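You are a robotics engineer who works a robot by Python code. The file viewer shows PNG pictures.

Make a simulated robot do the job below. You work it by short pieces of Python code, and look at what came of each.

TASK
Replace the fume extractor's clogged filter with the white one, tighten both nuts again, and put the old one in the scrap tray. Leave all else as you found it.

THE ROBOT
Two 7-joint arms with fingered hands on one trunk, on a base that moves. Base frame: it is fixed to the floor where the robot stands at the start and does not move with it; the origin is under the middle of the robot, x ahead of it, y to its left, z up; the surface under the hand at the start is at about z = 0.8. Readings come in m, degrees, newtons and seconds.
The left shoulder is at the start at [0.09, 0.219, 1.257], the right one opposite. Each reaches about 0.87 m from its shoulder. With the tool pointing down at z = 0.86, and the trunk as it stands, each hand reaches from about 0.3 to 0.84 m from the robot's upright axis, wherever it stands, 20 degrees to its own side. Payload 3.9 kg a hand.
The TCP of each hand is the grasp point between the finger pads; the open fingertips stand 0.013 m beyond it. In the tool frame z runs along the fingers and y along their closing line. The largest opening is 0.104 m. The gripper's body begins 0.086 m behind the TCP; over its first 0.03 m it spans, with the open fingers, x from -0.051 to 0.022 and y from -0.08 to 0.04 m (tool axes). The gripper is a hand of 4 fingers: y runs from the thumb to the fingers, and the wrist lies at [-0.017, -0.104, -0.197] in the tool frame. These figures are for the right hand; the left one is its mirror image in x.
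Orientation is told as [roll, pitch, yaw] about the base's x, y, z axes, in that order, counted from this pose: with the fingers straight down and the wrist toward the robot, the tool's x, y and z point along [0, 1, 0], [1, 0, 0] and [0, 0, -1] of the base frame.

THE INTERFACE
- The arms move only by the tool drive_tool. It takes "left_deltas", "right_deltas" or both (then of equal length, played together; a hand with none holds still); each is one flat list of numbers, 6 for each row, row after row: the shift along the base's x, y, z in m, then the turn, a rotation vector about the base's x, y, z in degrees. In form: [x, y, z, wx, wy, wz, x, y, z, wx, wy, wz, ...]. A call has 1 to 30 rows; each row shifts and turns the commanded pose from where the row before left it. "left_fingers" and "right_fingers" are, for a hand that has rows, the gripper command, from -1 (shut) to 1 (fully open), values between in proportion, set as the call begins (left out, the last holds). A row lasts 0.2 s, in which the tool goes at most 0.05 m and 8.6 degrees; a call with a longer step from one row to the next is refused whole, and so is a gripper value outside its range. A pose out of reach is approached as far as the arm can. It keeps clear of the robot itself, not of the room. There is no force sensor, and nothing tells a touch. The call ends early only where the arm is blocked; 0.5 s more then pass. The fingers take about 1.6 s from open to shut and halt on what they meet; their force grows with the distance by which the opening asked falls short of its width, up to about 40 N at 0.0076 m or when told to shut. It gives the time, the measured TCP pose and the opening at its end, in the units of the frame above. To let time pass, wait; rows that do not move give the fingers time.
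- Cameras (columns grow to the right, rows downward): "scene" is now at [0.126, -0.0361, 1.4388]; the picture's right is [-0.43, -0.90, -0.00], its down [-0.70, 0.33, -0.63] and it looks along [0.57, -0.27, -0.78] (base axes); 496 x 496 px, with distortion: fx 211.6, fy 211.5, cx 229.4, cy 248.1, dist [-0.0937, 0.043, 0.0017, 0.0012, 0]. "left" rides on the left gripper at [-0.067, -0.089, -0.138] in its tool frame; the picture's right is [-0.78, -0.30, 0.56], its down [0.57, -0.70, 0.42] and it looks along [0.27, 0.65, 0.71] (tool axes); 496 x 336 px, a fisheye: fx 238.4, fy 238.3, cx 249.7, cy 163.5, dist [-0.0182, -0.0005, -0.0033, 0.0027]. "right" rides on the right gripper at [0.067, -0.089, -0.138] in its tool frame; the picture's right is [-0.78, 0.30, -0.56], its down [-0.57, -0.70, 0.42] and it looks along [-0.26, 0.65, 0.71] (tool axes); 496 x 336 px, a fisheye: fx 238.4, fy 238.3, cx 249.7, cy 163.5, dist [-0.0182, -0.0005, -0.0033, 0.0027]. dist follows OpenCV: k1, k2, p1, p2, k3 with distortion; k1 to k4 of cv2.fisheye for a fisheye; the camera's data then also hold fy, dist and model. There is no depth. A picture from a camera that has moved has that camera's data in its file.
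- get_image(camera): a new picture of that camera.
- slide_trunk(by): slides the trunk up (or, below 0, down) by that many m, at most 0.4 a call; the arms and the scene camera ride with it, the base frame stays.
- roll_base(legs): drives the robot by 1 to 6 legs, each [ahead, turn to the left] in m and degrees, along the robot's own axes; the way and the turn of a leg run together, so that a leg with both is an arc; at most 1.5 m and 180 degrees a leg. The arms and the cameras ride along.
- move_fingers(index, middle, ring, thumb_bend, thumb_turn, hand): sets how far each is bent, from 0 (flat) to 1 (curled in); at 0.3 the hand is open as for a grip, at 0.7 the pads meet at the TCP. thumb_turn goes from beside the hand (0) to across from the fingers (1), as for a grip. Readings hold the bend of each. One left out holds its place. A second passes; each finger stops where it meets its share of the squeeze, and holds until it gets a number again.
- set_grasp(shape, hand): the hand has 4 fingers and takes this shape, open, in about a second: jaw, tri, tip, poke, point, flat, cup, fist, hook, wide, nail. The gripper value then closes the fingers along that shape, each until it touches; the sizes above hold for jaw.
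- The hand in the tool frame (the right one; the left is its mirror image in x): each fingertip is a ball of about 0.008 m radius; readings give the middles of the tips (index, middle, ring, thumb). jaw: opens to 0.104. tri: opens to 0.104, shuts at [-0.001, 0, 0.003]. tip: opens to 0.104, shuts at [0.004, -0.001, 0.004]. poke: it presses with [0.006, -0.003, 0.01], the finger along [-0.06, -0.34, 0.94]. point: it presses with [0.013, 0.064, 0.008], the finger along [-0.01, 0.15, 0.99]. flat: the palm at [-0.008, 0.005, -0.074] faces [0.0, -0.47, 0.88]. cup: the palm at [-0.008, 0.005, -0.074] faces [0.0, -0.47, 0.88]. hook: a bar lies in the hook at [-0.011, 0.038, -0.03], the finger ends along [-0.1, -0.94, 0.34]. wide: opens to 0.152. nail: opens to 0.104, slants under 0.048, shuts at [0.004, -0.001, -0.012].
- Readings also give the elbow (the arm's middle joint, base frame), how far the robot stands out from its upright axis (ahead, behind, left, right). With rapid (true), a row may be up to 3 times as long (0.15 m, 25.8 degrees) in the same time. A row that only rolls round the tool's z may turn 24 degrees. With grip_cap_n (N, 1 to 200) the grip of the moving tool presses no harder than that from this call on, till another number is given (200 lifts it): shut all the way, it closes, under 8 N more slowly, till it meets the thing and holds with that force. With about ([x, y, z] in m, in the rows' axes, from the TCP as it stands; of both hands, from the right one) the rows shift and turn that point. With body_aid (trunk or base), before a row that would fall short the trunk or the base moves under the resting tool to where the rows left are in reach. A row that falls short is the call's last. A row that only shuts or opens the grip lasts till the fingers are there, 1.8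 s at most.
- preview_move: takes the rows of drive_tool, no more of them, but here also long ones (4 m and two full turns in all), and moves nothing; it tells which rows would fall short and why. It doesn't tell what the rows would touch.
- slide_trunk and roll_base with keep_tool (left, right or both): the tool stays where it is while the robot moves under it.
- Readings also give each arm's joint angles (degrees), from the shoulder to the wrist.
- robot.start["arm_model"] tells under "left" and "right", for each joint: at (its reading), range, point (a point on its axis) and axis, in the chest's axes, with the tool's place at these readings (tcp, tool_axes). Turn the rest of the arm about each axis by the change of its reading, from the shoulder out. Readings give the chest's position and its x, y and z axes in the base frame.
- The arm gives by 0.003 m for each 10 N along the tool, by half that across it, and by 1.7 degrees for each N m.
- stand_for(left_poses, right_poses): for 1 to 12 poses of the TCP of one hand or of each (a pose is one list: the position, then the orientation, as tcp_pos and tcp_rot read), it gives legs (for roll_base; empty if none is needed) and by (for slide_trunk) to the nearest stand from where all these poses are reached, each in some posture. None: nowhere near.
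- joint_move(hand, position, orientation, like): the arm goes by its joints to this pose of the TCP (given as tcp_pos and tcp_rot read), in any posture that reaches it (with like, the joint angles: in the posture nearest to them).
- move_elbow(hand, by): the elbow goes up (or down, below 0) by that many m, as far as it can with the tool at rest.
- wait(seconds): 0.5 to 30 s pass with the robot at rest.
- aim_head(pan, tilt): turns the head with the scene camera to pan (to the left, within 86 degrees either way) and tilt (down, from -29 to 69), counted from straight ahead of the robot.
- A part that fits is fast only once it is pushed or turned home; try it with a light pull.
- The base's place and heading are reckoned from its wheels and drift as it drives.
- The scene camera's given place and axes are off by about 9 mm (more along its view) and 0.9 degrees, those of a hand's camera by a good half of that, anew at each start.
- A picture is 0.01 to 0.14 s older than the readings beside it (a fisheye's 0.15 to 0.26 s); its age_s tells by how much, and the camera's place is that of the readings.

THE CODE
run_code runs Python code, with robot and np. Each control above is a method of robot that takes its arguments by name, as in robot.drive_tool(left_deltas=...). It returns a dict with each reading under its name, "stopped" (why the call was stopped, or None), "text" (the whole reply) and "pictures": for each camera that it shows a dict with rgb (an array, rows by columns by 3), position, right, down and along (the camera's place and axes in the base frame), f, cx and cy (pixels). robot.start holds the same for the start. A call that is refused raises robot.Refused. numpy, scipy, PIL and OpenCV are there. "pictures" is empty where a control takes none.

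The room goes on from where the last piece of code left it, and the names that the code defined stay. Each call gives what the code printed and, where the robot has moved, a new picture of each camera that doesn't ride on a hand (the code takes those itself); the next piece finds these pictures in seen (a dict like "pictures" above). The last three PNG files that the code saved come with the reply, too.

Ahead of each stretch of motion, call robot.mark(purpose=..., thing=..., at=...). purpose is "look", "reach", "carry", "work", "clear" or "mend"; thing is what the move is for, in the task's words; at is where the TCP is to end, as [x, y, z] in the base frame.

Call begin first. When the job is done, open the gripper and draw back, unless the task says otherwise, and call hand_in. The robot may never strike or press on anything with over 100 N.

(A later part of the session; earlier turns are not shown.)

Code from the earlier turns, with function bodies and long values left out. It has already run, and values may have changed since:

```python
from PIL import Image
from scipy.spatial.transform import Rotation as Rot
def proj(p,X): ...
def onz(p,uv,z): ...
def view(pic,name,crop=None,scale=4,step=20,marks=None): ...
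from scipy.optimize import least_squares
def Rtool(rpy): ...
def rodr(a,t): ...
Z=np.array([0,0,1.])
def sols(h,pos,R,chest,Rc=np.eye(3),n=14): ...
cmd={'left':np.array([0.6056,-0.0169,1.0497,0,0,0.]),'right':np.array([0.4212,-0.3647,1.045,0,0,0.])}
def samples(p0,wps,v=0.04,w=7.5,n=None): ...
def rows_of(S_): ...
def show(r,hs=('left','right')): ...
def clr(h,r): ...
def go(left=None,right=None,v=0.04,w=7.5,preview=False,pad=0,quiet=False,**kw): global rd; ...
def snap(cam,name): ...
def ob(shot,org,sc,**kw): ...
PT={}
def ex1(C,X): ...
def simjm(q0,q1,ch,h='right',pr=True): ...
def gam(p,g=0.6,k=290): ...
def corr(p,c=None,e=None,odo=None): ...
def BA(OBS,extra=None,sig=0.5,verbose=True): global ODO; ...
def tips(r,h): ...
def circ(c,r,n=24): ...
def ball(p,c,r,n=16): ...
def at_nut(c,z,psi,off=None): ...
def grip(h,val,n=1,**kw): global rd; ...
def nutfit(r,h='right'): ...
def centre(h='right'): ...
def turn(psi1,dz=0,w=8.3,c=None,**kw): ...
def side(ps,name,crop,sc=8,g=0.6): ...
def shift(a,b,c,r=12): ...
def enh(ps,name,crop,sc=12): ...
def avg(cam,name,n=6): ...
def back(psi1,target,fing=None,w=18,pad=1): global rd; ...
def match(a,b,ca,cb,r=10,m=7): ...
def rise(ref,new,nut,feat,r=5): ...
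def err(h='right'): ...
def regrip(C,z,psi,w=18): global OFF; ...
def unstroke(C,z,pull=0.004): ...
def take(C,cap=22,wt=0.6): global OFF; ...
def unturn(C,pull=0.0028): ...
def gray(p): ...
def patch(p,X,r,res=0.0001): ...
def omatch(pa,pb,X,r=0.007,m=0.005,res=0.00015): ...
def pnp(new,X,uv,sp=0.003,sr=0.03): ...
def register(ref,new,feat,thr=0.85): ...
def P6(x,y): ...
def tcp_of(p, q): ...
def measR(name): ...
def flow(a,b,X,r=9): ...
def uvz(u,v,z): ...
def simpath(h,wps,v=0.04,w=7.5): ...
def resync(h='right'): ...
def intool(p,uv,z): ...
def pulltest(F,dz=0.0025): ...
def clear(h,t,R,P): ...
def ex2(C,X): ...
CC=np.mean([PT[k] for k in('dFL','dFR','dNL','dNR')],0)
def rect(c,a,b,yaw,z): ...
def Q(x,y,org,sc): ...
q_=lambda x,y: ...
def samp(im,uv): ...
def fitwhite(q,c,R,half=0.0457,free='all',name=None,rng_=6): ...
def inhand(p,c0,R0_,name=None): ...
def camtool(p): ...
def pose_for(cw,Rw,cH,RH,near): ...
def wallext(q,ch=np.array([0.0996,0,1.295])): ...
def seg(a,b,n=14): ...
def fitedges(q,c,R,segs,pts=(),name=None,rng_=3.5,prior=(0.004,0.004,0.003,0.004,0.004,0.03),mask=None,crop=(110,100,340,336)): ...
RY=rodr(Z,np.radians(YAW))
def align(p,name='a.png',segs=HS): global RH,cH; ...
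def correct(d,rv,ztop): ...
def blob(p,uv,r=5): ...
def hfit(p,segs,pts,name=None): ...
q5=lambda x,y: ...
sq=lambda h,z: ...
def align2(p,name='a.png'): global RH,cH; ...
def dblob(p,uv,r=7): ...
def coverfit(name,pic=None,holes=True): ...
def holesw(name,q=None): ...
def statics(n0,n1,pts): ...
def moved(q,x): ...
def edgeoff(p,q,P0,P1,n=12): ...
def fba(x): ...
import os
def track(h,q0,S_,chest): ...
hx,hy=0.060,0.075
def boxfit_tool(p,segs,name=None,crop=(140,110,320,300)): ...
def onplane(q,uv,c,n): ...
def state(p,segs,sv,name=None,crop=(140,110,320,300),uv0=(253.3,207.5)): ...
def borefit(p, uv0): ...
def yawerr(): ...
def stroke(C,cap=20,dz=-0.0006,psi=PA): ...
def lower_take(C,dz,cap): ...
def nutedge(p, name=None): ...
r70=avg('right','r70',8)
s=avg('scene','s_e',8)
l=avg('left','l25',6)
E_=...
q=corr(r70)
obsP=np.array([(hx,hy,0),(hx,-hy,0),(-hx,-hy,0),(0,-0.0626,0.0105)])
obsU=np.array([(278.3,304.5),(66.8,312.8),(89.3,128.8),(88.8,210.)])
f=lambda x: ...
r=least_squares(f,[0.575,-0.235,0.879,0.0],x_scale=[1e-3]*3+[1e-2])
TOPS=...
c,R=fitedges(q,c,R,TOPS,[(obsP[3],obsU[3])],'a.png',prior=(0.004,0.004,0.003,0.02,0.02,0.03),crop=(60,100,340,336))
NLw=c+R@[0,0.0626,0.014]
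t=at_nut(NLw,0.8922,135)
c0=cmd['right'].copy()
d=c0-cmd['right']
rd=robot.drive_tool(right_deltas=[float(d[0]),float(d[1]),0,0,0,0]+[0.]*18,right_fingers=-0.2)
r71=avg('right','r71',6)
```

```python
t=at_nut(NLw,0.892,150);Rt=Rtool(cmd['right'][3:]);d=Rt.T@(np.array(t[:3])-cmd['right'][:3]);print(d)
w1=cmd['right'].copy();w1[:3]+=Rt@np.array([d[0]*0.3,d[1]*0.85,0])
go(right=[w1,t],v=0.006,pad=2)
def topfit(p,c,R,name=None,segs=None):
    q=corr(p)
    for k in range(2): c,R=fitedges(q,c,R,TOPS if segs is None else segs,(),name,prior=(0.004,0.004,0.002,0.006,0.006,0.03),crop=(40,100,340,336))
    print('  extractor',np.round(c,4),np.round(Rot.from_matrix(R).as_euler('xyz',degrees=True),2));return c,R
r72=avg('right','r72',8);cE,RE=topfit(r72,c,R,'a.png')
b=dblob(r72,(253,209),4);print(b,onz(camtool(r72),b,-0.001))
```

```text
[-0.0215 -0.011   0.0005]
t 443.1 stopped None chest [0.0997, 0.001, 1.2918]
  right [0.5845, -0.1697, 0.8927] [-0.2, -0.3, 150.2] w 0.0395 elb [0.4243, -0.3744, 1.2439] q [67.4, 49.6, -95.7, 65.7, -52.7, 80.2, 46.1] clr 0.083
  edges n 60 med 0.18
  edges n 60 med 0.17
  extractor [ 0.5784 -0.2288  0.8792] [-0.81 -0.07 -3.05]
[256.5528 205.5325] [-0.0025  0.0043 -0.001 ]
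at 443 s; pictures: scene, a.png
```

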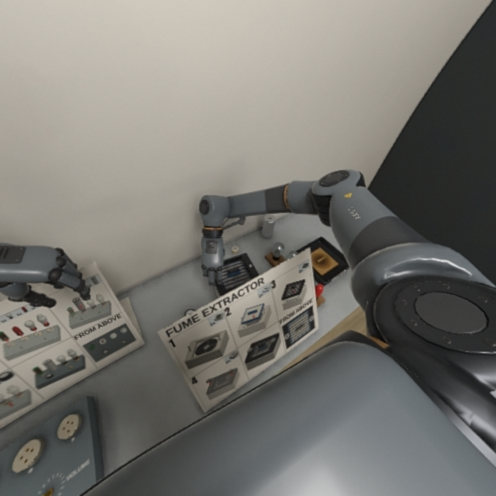

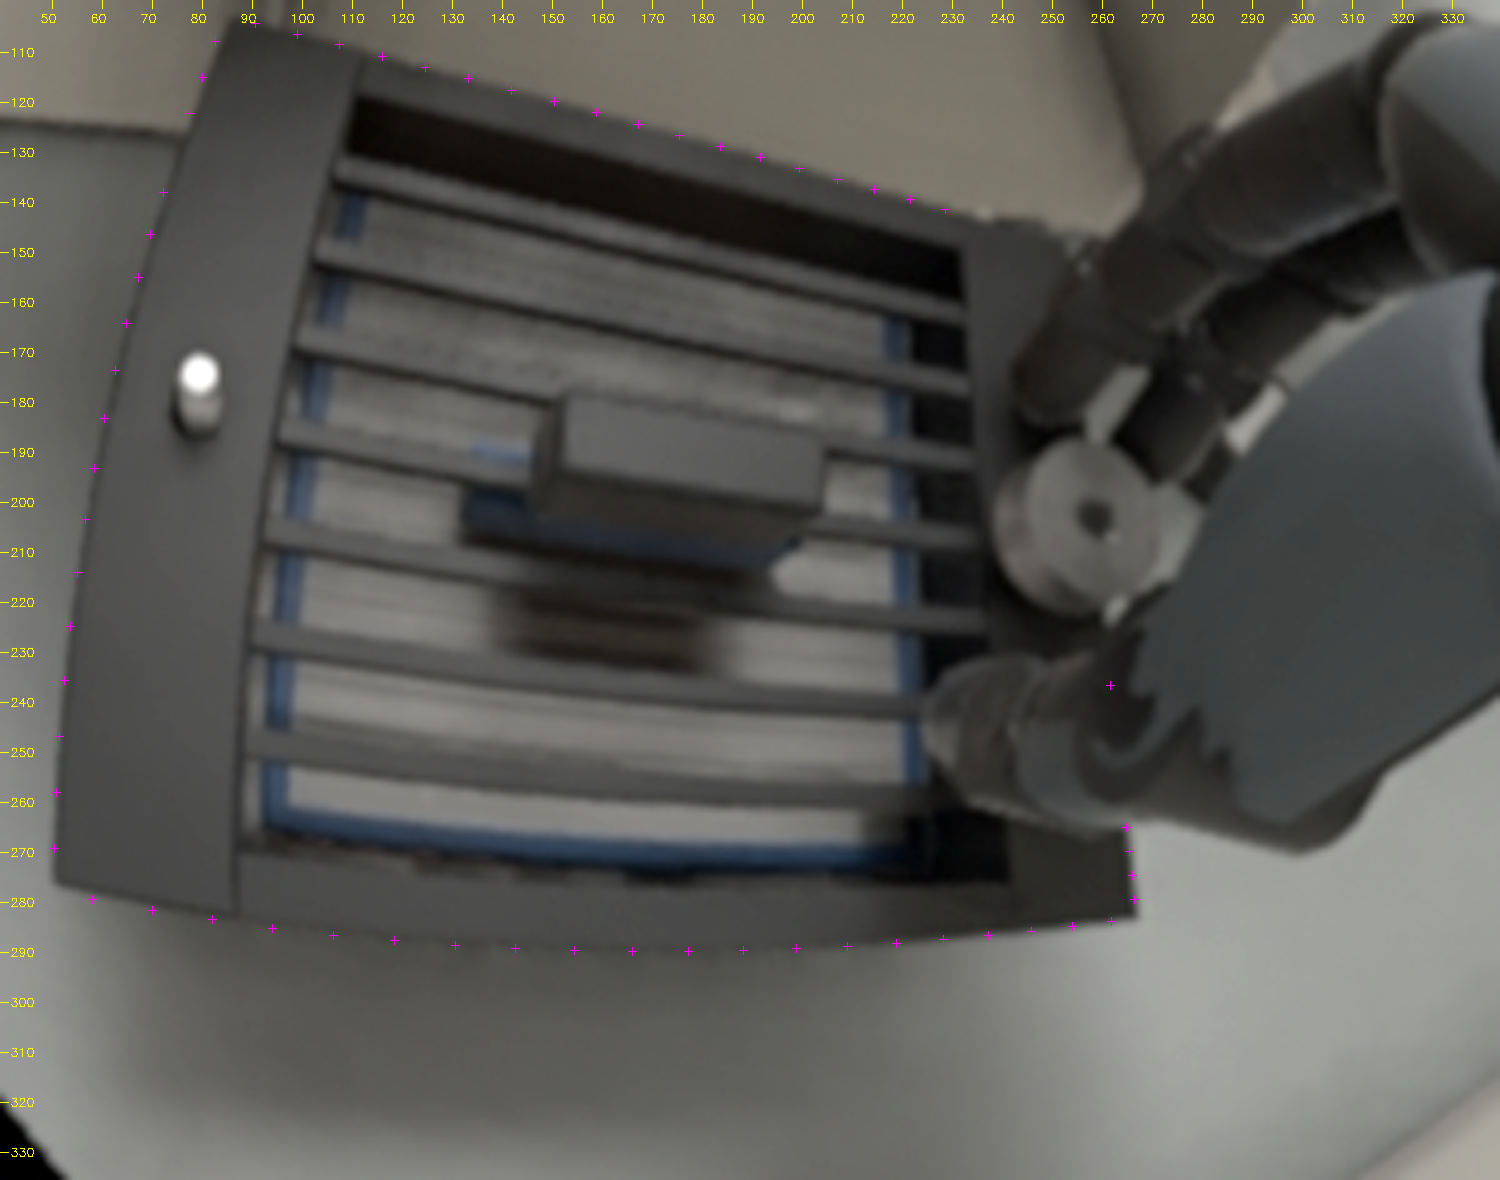

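```python
b=dblob(r72,(258.5,202.5),3);Nt=onz(camtool(r72),b,-0.0008);print(b,Nt)
Rt=Rtool(cmd['right'][3:]);CL=cmd['right'][:3]+Rt@(Nt*[1,1,0]);OFF=np.array([-0.0012,0.0012,0])
go(right=[at_nut(CL,cmd['right'][2]-0.0003,150)],v=0.004,quiet=True)
grip('right',-1,2,grip_cap_n=30);print(rd['right_gripper_width'],nutfit(rd))
now=cE+RE@[0,0.0626,0];d=np.array([0.5650,-0.1772,0])-now*[1,1,0];print(d)
robot.mark(purpose='mend',thing='fume extractor',at=at_nut(CL+d,0.892,159)[:3])
CL=CL+d
go(right=[at_nut(CL,cmd['right'][2],159.5)],v=0.003,pad=2)
r73=avg('right','r73',8);print(yawerr(),nutfit(rd),rd['right_fingertips'])
view(gam(r73,0.7,320),'b.png',(40,80,340,336),4,10)
```

```text
[258.6125 202.9752] [-0.0035  0.0074 -0.0008]
0.0149 (array([-0.0016,  0.    ]), np.float64(0.00925097099442684), array([ 0.5809, -0.1627,  0.8888]))
[-0.0167 -0.0109  0.    ]
t 449.0 stopped None chest [0.1002, 0.0009, 1.293]
  right [0.5637, -0.1717, 0.8925] [-0.6, -0.2, 159.9] w 0.0136 elb [0.4242, -0.3739, 1.2508] q [68.4, 50.7, -96.7, 70.3, -56.5, 81.7, 41.6] clr 0.087
0.4000000000000057 (array([-0.0021, -0.0001]), np.float64(0.009204993191808428), array([ 0.5645, -0.1697,  0.8888])) [[0.0078, 0.014, 0.0048], [-0.0113, 0.0145, 0.0027], [-0.03, -0.0047, -0.0636], [-0.0007, -0.0172, 0.0038]]
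at 449 s; pictures: scene, b.png
```

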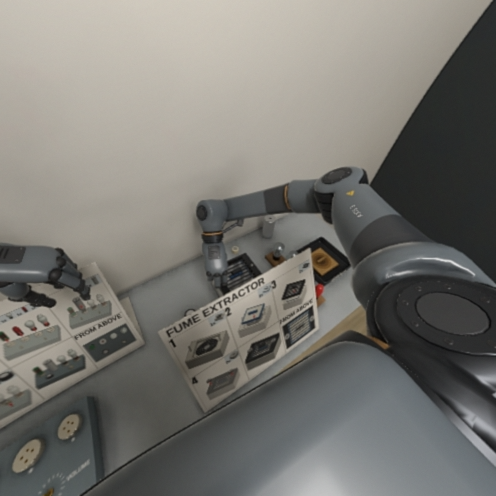

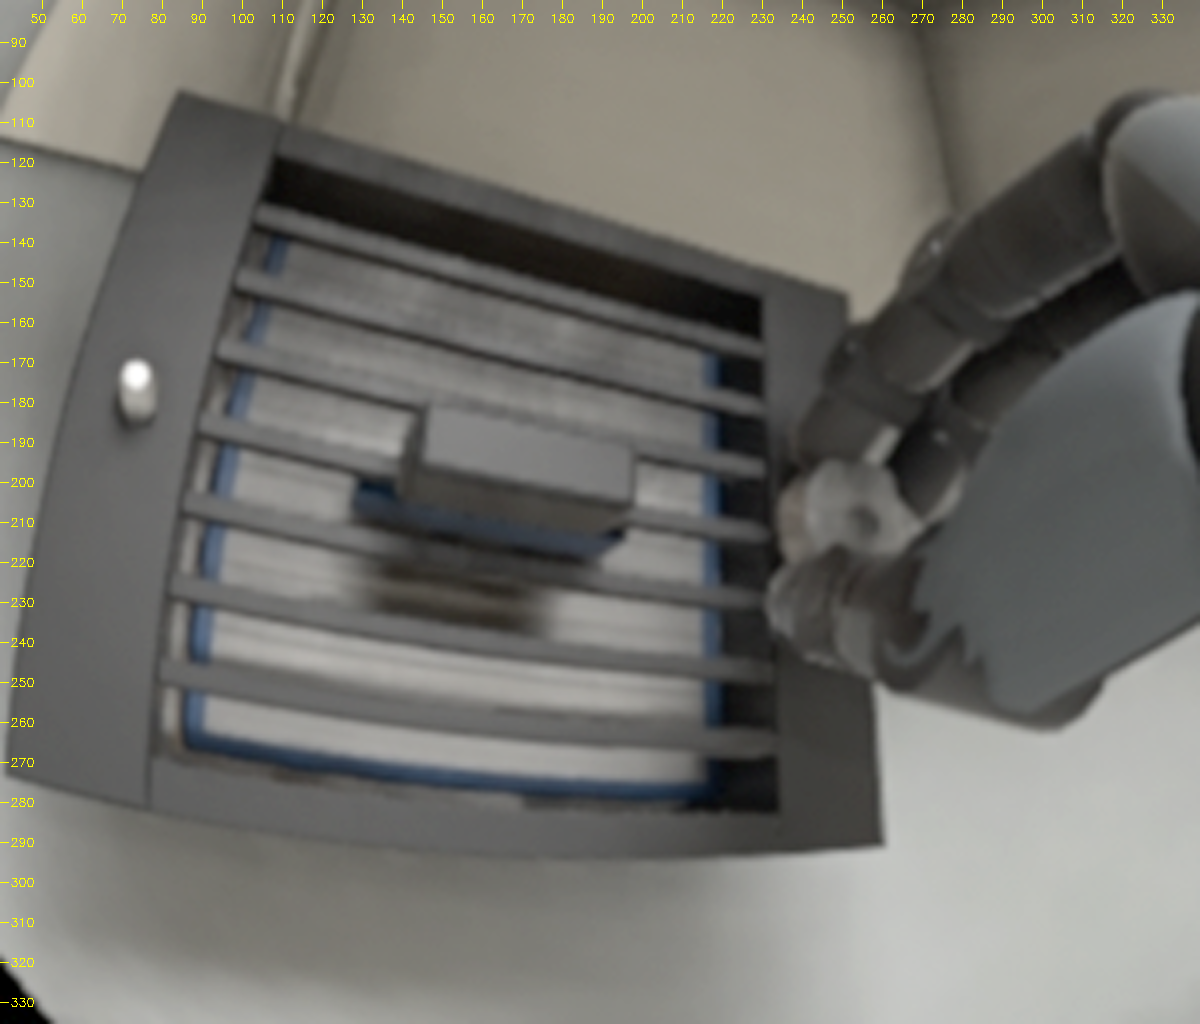

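```python
def cornerfit(p,P_,U_,x0=(0.573,-0.24,0.879,0.08)):
    q=corr(p);P_=np.array(P_);f=lambda x:(proj(q,np.r_[x[:3]]+P_@rodr(Z,x[3]).T)-np.array(U_)).ravel()
    r=least_squares(f,x0,x_scale=[1e-3]*3+[1e-2]);print('  corners',np.round(r.x[:3],4),round(np.degrees(r.x[3]),2),np.round(r.fun,1));return r.x[:3],rodr(Z,r.x[3])
cE,RE=cornerfit(r73,[(hx,hy,0),(hx,-hy,0),(-hx,-hy,0),(-hx,hy,0),(0,-0.0626,0.0105)],[(260.5,290.7),(41,272.5),(84.3,102),(251,153.3),(73.5,173)])
cE,RE=topfit(r73,cE,RE,'a.png');print(cE+RE@[0,0.0626,0.014],err())
```

```text
corners [ 0.5691 -0.2319  0.8797] 3.82 [-0.4 -0.   0.  -0.1  0.1 -0.4  0.4 -0.3 -0.1  0.6]
  edges n 66 med 0.18
  edges n 66 med 0.20
  extractor [ 0.5699 -0.232   0.8805] [-0.28  0.    4.02]
[ 0.5655 -0.1695  0.8942] [2.4261 2.4008 0.8   ]
at 449 s; pictures: a.png
```

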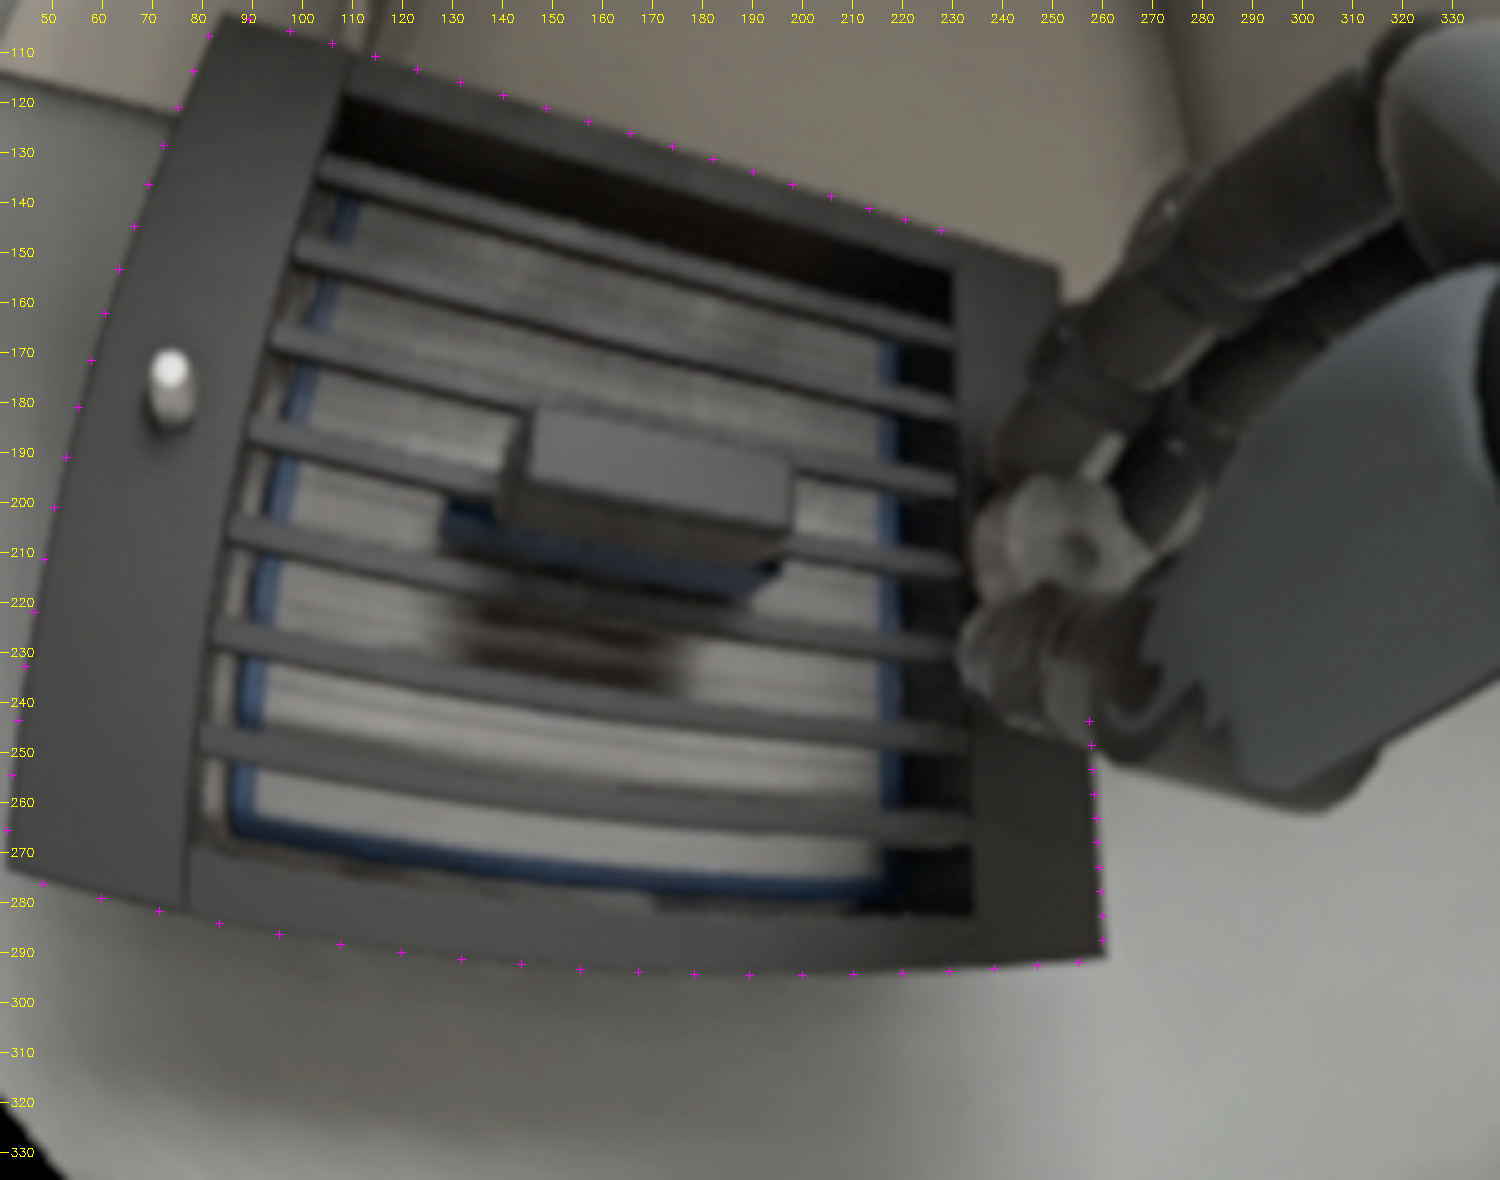

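```python
CL=CL+[0.001,0.0007,0]
robot.mark(purpose='work',thing='nut',at=at_nut(CL,cmd['right'][2],138)[:3])
grip('right',-1,2,grip_cap_n=200)
turn(139.5,0,w=5,c=CL,pad=2)
r74=avg('right','r74',8);print('lag',yawerr(),err(),nutfit(rd),rd['right_fingertips'])
view(gam(r74,0.7,320),'b.png',(40,80,340,336),4,10,proj(corr(r74),[cE+RE@np.array(x) for x in[(hx,hy,0),(hx,-hy,0),(-hx,-hy,0),(-hx,hy,0),(0,-0.0626,0.0105),(0,0.0626,0.014)]]))
```

```text
t 451.4 stopped None chest [0.0993, 0.0003, 1.2935]
  right [0.5634, -0.172, 0.8918] [0.0, -0.5, 140.3] w 0.0122 elb [0.4072, -0.4029, 1.2493] q [64.8, 55.9, -94.3, 74.2, -51.5, 73.5, 54.5] clr 0.072
lag 0.8000000000000114 [1.6967 1.5484 0.1   ] (array([-0.0038,  0.0004]), np.float64(0.009271819026623492), array([ 0.5655, -0.1688,  0.8881])) [[0.008, 0.013, 0.0043], [-0.0111, 0.0161, 0.0044], [-0.03, -0.0047, -0.0636], [-0.0026, -0.0168, 0.0023]]
at 451 s; pictures: scene, b.png
```

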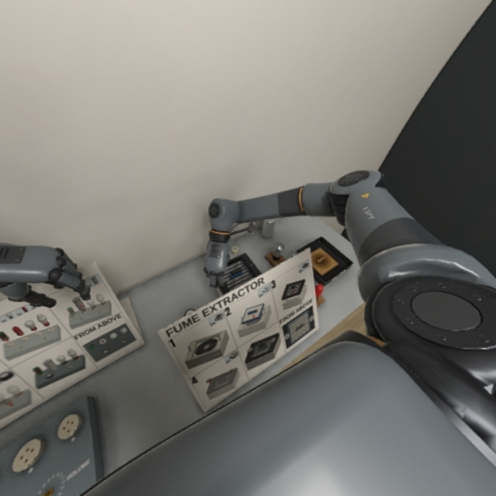

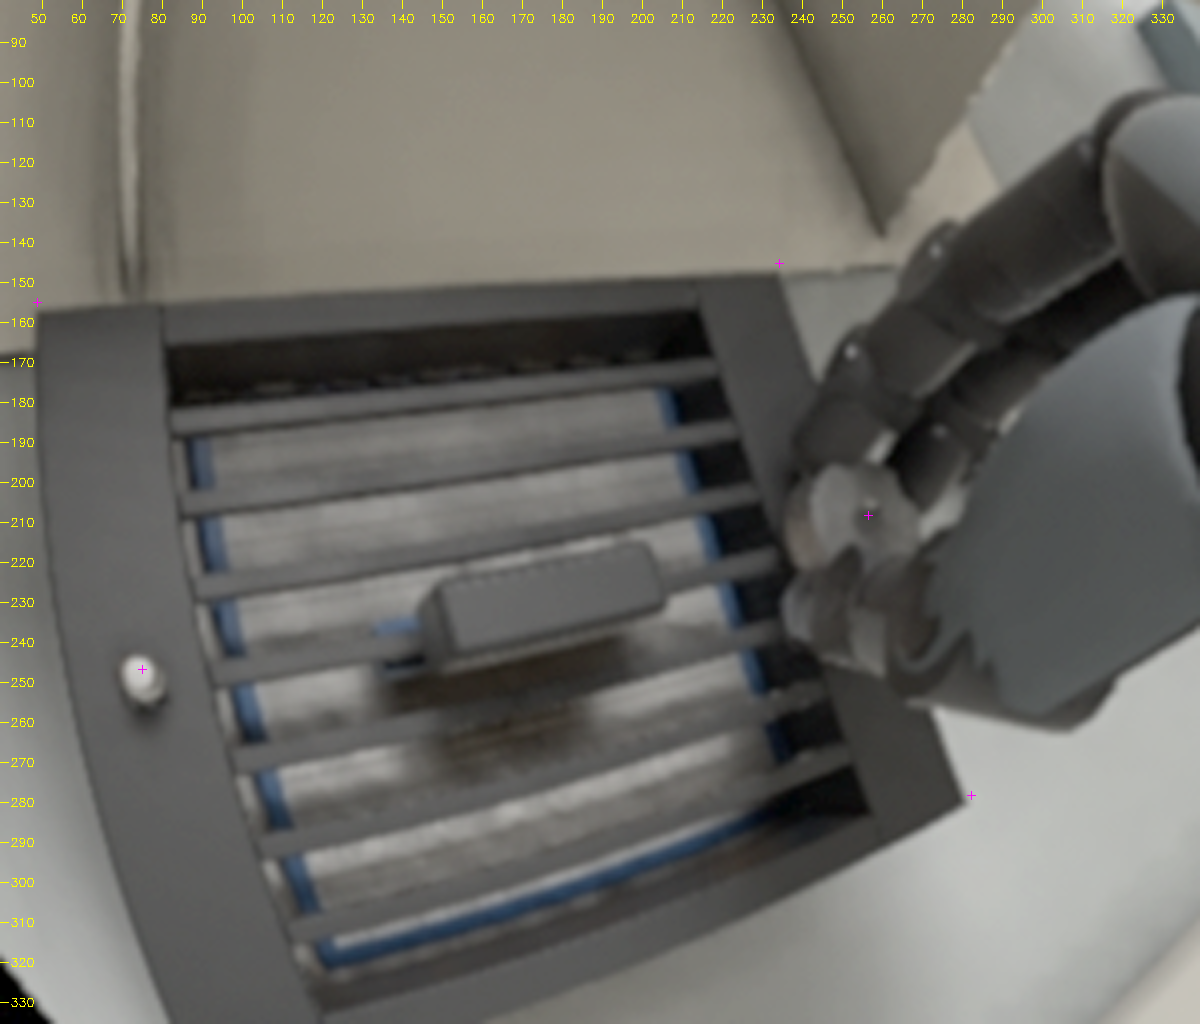

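```python
turn(120,0,w=5,c=CL,pad=2)
r75=avg('right','r75',8);print('lag',yawerr(),err(),nutfit(rd),rd['right_fingertips'])
view(gam(r75,0.7,320),'b.png',(40,80,340,336),4,10,proj(corr(r75),[cE+RE@np.array(x) for x in[(hx,hy,0),(hx,-hy,0),(-hx,-hy,0),(-hx,hy,0),(0,-0.0626,0.0105),(0,0.0626,0.014)]]))
ims=[]
for p_ in [r73,r74,r75]:
    view(gam(p_,0.7,340),'t.png',(225,180,285,250),9,5);ims.append(np.array(Image.open('t.png')))
Image.fromarray(np.hstack(ims)).save('a.png');os.remove('t.png')
```

```text
t 453.1 stopped None chest [0.0984, 0.0024, 1.2926]
  right [0.5601, -0.1688, 0.8942] [0.2, -0.4, 120.7] w 0.0044 elb [0.3888, -0.4274, 1.2538] q [62.4, 62.5, -94.0, 81.8, -47.2, 61.0, 67.6] clr 0.060
lag 0.6999999999999886 [-1.031   4.6958  2.5   ] (array([-0.0232,  0.0385]), np.float64(0.033894237841272615), array([ 0.5604, -0.1238,  0.8954])) [[0.0084, 0.011, 0.0043], [-0.0108, -0.0015, -0.0022], [-0.03, -0.0047, -0.0636], [0.0031, 0.0059, -0.0051]]
at 453 s; pictures: scene, b.png, a.png
```

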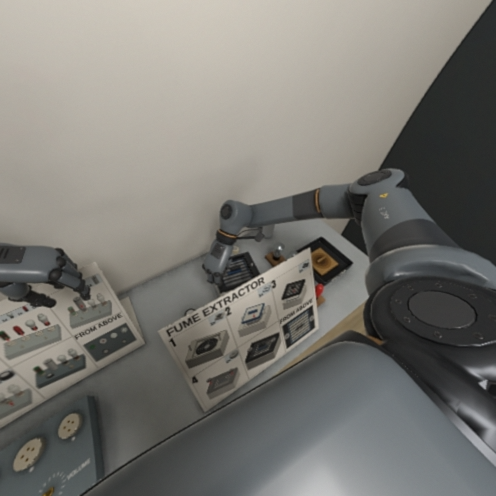

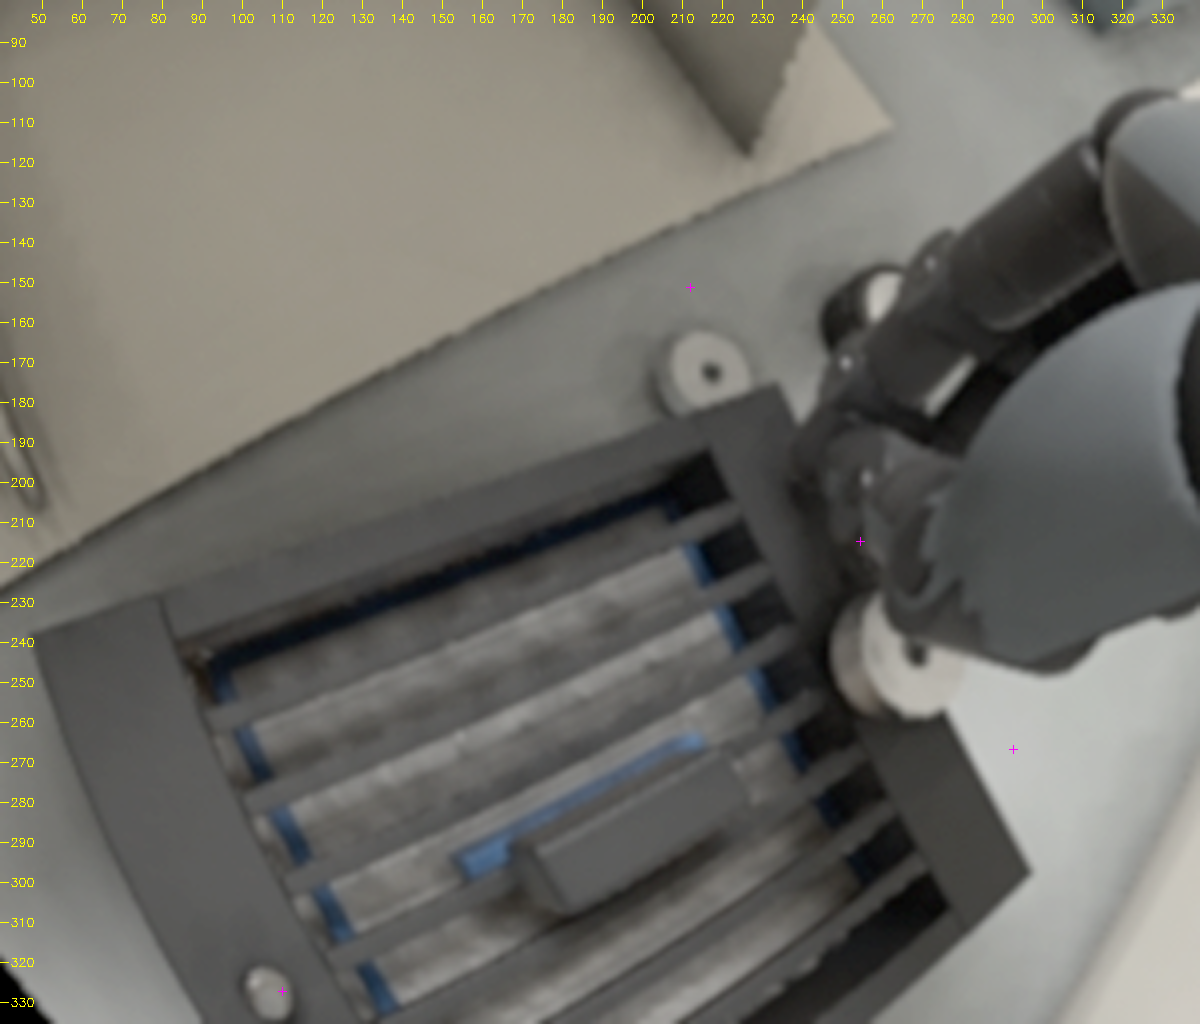

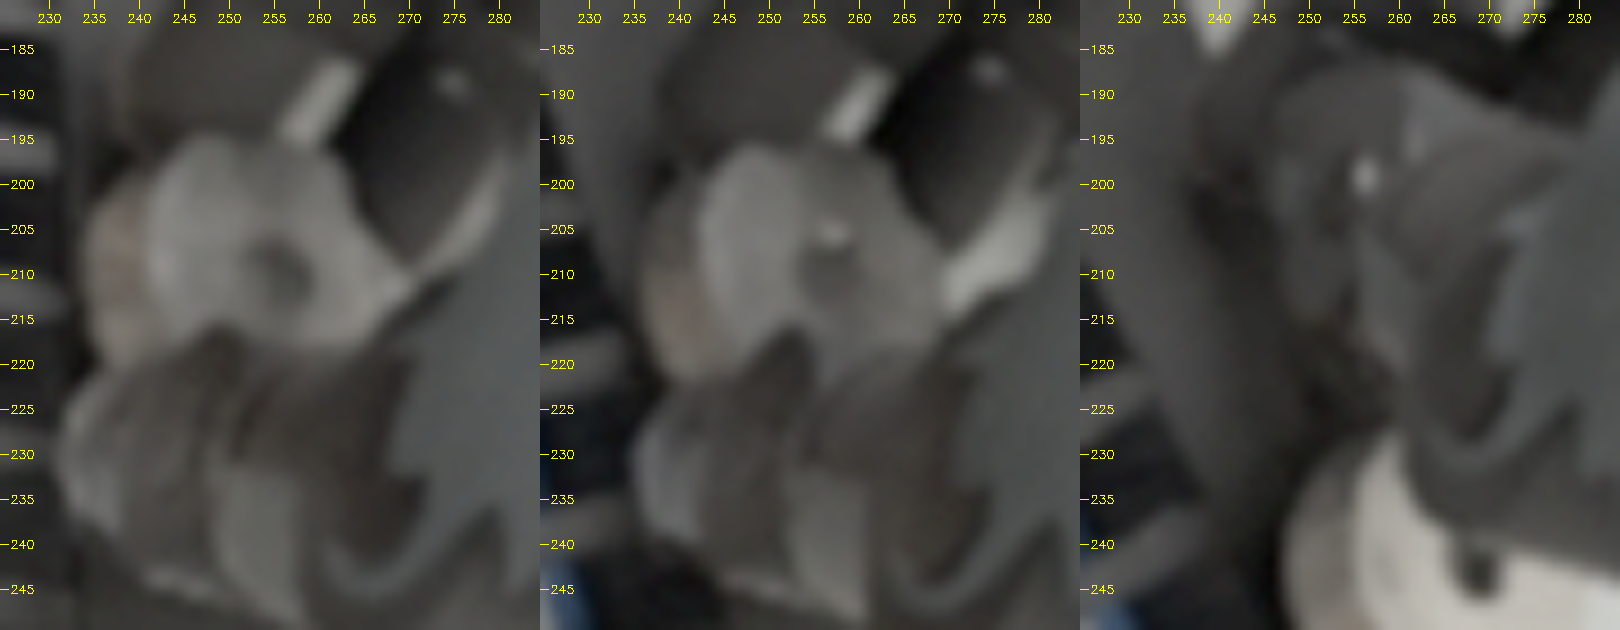

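```python
cE,RE=cornerfit(r75,[(hx,hy,0),(-hx,-hy,0),(-hx,hy,0),(0,-0.0626,0.0105),(0,0.0626,0.014)],[(297.3,297.5),(47.5,237.3),(233.8,175),(106,327.5),(269,243)])
NLw=cE+RE@[0,0.0626,0.014];Rt=Rtool(rd['right_tcp_rot']);print(NLw,Rt.T@(NLw-rd['right_tcp_pos']),'stud R',cE+RE@[0,-0.0626,0.0105])
print([np.round(cE+RE@np.array(x),4) for x in[(hx,hy,0),(hx,-hy,0),(-hx,-hy,0),(-hx,hy,0)]])
print('N1',onz(corr(r75),dblob(r75,(217,172.5),3),0.815))
s=avg('scene','s_f',8);view(gam(s,0.8,300),'a.png',(170,210,300,330),8,10)
for ps in(120,135,150,165,180):
    o=simpath('right',[at_nut(NLw,0.8922,ps)]);print(ps,max(wallext(x[1]) for x in o))
```

```text
corners [ 0.5815 -0.2345  0.879 ] -6.51 [ 0.1  0.3 -0.1 -1.1  0.4 -0.1  0.8  1.1 -1.5 -0.1]
[ 0.5886 -0.1723  0.893 ] [-0.0227 -0.0175  0.001 ] stud R [ 0.5744 -0.2967  0.8895]
[array([ 0.6496, -0.1668,  0.879 ]), array([ 0.6326, -0.3158,  0.879 ]), array([ 0.5133, -0.3022,  0.879 ]), array([ 0.5304, -0.1532,  0.879 ])]
N1 [ 0.512  -0.1189  0.815 ]
2 of 2 min clr 0.058 end q [ 63.  59. -94.  75. -46.  64.  66.] elb [ 0.3951 -0.4126  1.2505]
120 0.6621278036049731
6 of 6 min clr 0.058 end q [ 65.  54. -95.  69. -48.  73.  55.] elb [ 0.4123 -0.3916  1.2476]
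135 0.6815832547796845
8 of 8 min clr 0.058 end q [ 68.  49. -97.  64. -52.  81.  45.] elb [ 0.4273 -0.3699  1.2467]
150 0.6984211680344174
10 of 10 min clr 0.058 end q [ 70.  45. -98.  61. -56.  86.  35.] elb [ 0.4395 -0.3495  1.2481]
165 0.7136866952545263
12 of 12 min clr 0.058 end q [  73.   42. -100.   60.  -62.   91.   25.] elb [ 0.4488 -0.3319  1.2519]
180 0.7228927814976374
at 453 s; pictures: a.png
```

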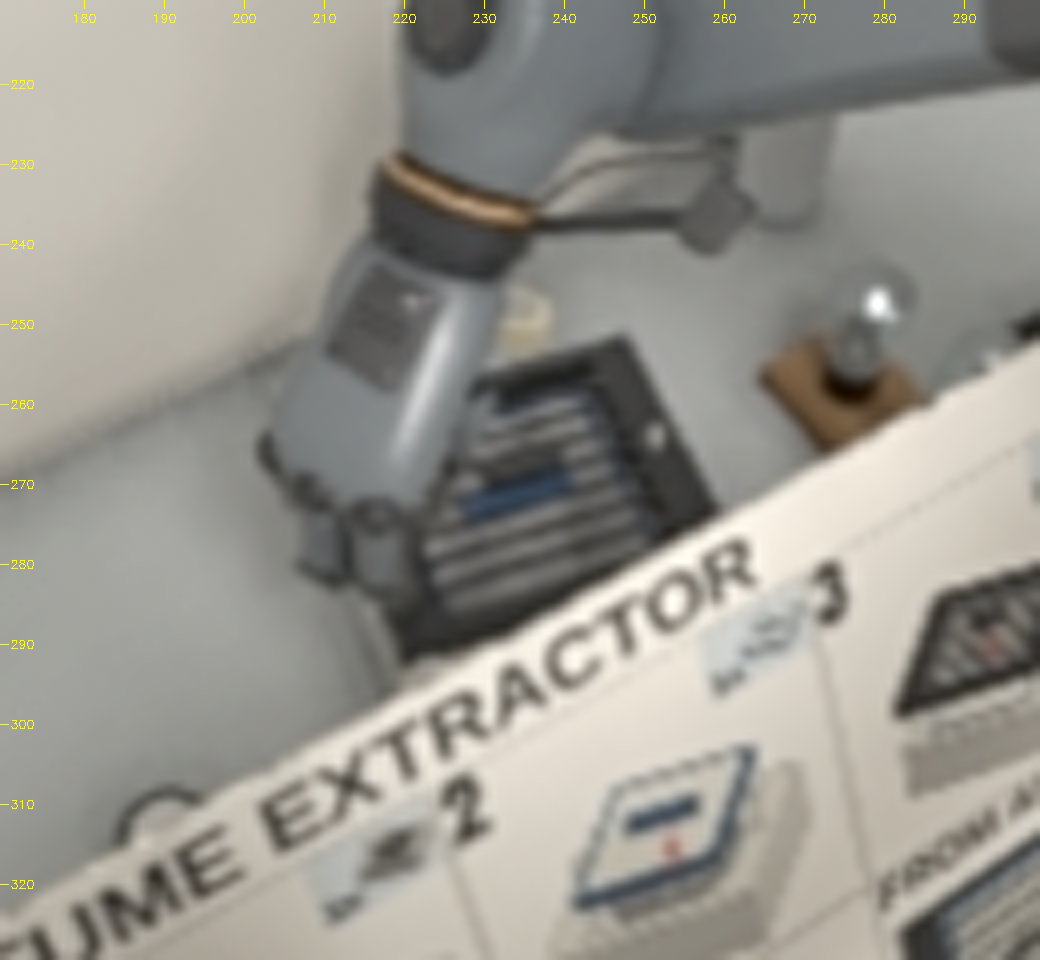

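```python
resync();cmd['right'][5]=120.6;OFF=np.array([-0.0005,0.0012,0])
t=at_nut(NLw,0.8925,162);c0=cmd['right'].copy();w1=c0.copy();w1[:3]+=Rtool(c0[3:])@np.array([0.003,0.001,-0.014])
w2=np.array(t);w2[2]=0.912;w2[5]=157
robot.mark(purpose='mend',thing='fume extractor',at=t[:3])
w3=np.array(t);w3[2]=0.906
go(right=[w1,w2,w3],v=0.012,w=8,right_fingers=-0.22,pad=1)
r76=avg('right','r76',8)
view(gam(r76,0.7,320),'b.png',(40,80,340,336),4,10,proj(corr(r76),[cE+RE@np.array(x) for x in[(hx,hy,0),(hx,-hy,0),(-hx,-hy,0),(-hx,hy,0),(0,-0.0626,0.0105),(0,0.0626,0.014)]]))
```

```text
t 455.5 stopped None chest [0.1003, -0.0008, 1.2926]
  right [0.5931, -0.1777, 0.904] [-0.3, -0.3, 161.5] w 0.041 elb [0.4375, -0.361, 1.2526] q [70.2, 47.2, -96.7, 62.2, -55.6, 86.8, 37.6] clr 0.101
at 455 s; pictures: scene, b.png
```

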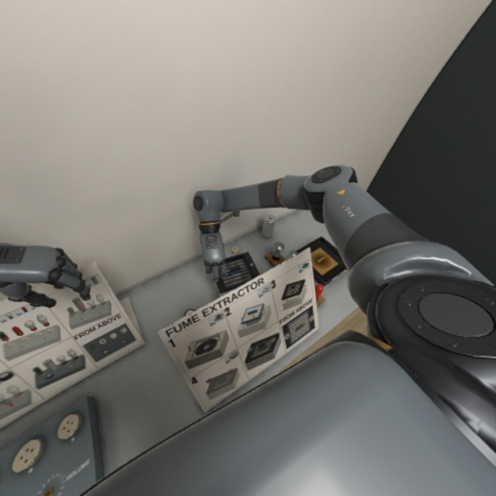

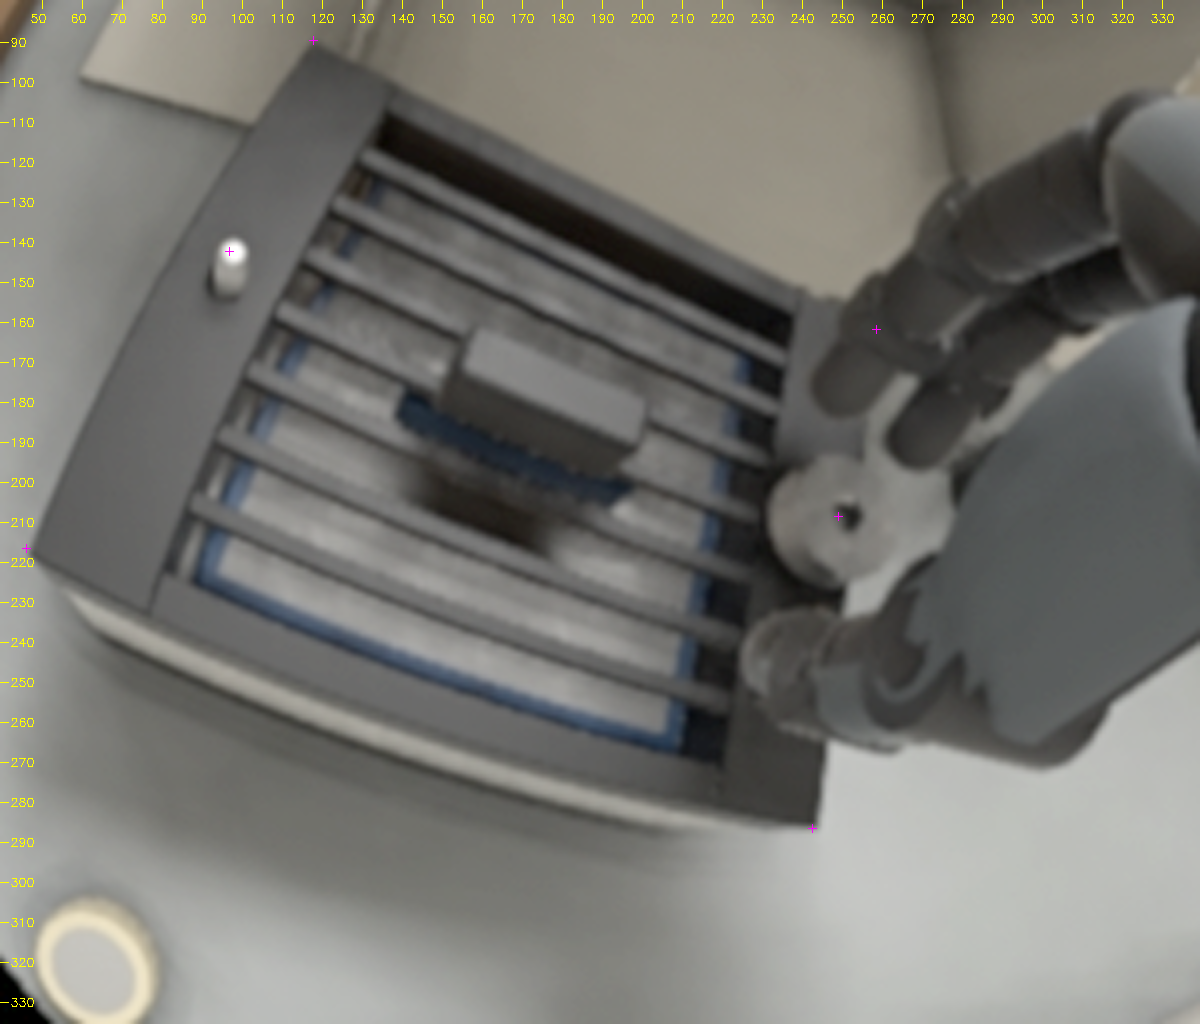

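```python
cE,RE=cornerfit(r76,[(hx,hy,0),(hx,-hy,0),(-hx,-hy,0),(0,-0.0626,0.0105)],[(243.3,286),(47.3,217.3),(118,89.8),(97.7,142.3)],(0.58,-0.235,0.879,-0.11))
cE,RE=topfit(r76,cE,RE)
pc=corr(r76);b=dblob(r76,(251.5,208.5),3);Nw=onz(pc,b,cE[2]+0.014);qt=camtool(r76)
dz=pc['position'][2]-(cE[2]+0.014)+ (Rtool(r76['rd']['right_tcp_rot'])@qt['position'])[2]*-1
Nt=onz(qt,b,dz);print(b,Nw,Nt,dz)
resync();cmd['right'][5]=161.5
CL=cmd['right'][:3]+Rtool(cmd['right'][3:])@(Nt*[1,1,0]);t=at_nut(CL,cmd['right'][2]-dz-0.0005,162)
w1=list(t);w1[2]=cmd['right'][2]-0.004
go(right=[w1,t],v=0.004,pad=2)
r77=avg('right','r77',6);b=dblob(r77,(253,209),4);print(b,onz(camtool(r77),b,-0.0005))
view(gam(r77,0.7,320),'b.png',(200,160,300,270),7,10,[(253.2,209.7)])
```

```text
corners [ 0.5811 -0.234   0.8787] -6.27 [ 0.2 -0.1 -0.1 -0.2  0.2  0.  -0.2  0.3]
  edges n 49 med 0.17
  edges n 59 med 0.12
  extractor [ 0.5839 -0.2342  0.8802] [-0.3   1.23 -6.08]
[252.1932 208.6874] [ 0.5885 -0.1703  0.8942] [-0.0056  0.0073  0.0104] 0.010408179431129733
t 457.3 stopped None chest [0.1002, -0.0008, 1.2926]
  right [0.5887, -0.1714, 0.8927] [-0.2, -0.2, 162.0] w 0.041 elb [0.4393, -0.3579, 1.244] q [69.4, 45.8, -97.0, 61.7, -56.0, 85.8, 37.6] clr 0.094
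[252.919  207.9247] [-0.0005  0.001  -0.0005]
at 457 s; pictures: scene, b.png
```

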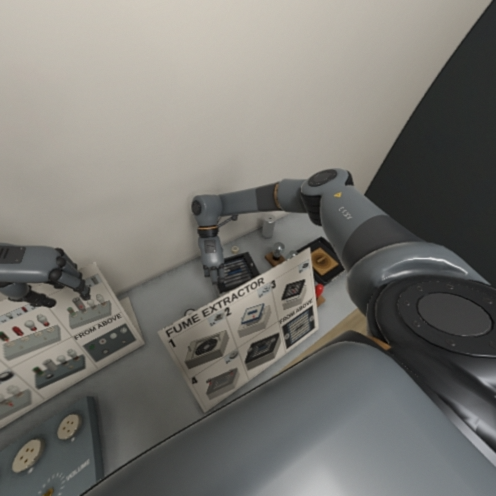

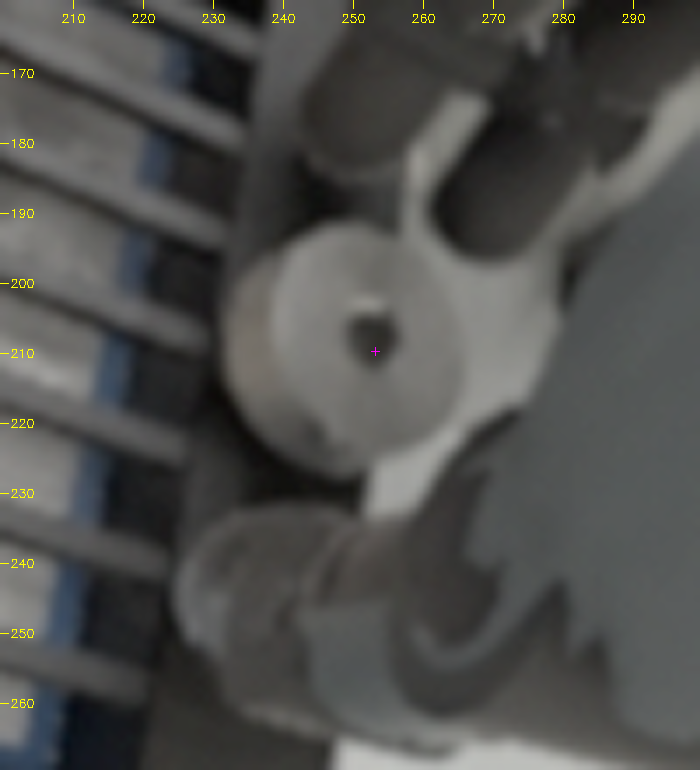

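```python
grip('right',-1,2,grip_cap_n=30);print(rd['right_gripper_width'],nutfit(rd))
CL=CL+[-0.0255,-0.0075,0]
go(right=[at_nut(CL,cmd['right'][2],171.5)],v=0.0035,pad=2)
r78=avg('right','r78',8);print('lag',yawerr(),err(),nutfit(rd),rd['right_fingertips'])
view(gam(r78,0.7,320),'b.png',(40,60,340,336),4,10)
```

```text
0.0148 (array([0.0001, 0.0009]), np.float64(0.009711314522790768), array([ 0.5881, -0.171 ,  0.8888]))
t 461.6 stopped None chest [0.1003, 0.0002, 1.2932]
  right [0.5648, -0.1767, 0.8932] [-0.3, 0.0, 171.6] w 0.0128 elb [0.4347, -0.3617, 1.2549] q [70.4, 48.2, -98.2, 68.9, -60.4, 86.0, 34.0] clr 0.096
lag 0.09999999999999432 [1.1906 1.5164 0.1082] (array([0.0008, 0.0007]), np.float64(0.009562878188033572), array([ 0.564 , -0.1774,  0.8898])) [[0.0085, 0.0165, 0.0032], [-0.0109, 0.0138, 0.0031], [-0.03, -0.0039, -0.0639], [-0.0015, -0.0167, 0.004]]
at 462 s; pictures: scene, b.png
```

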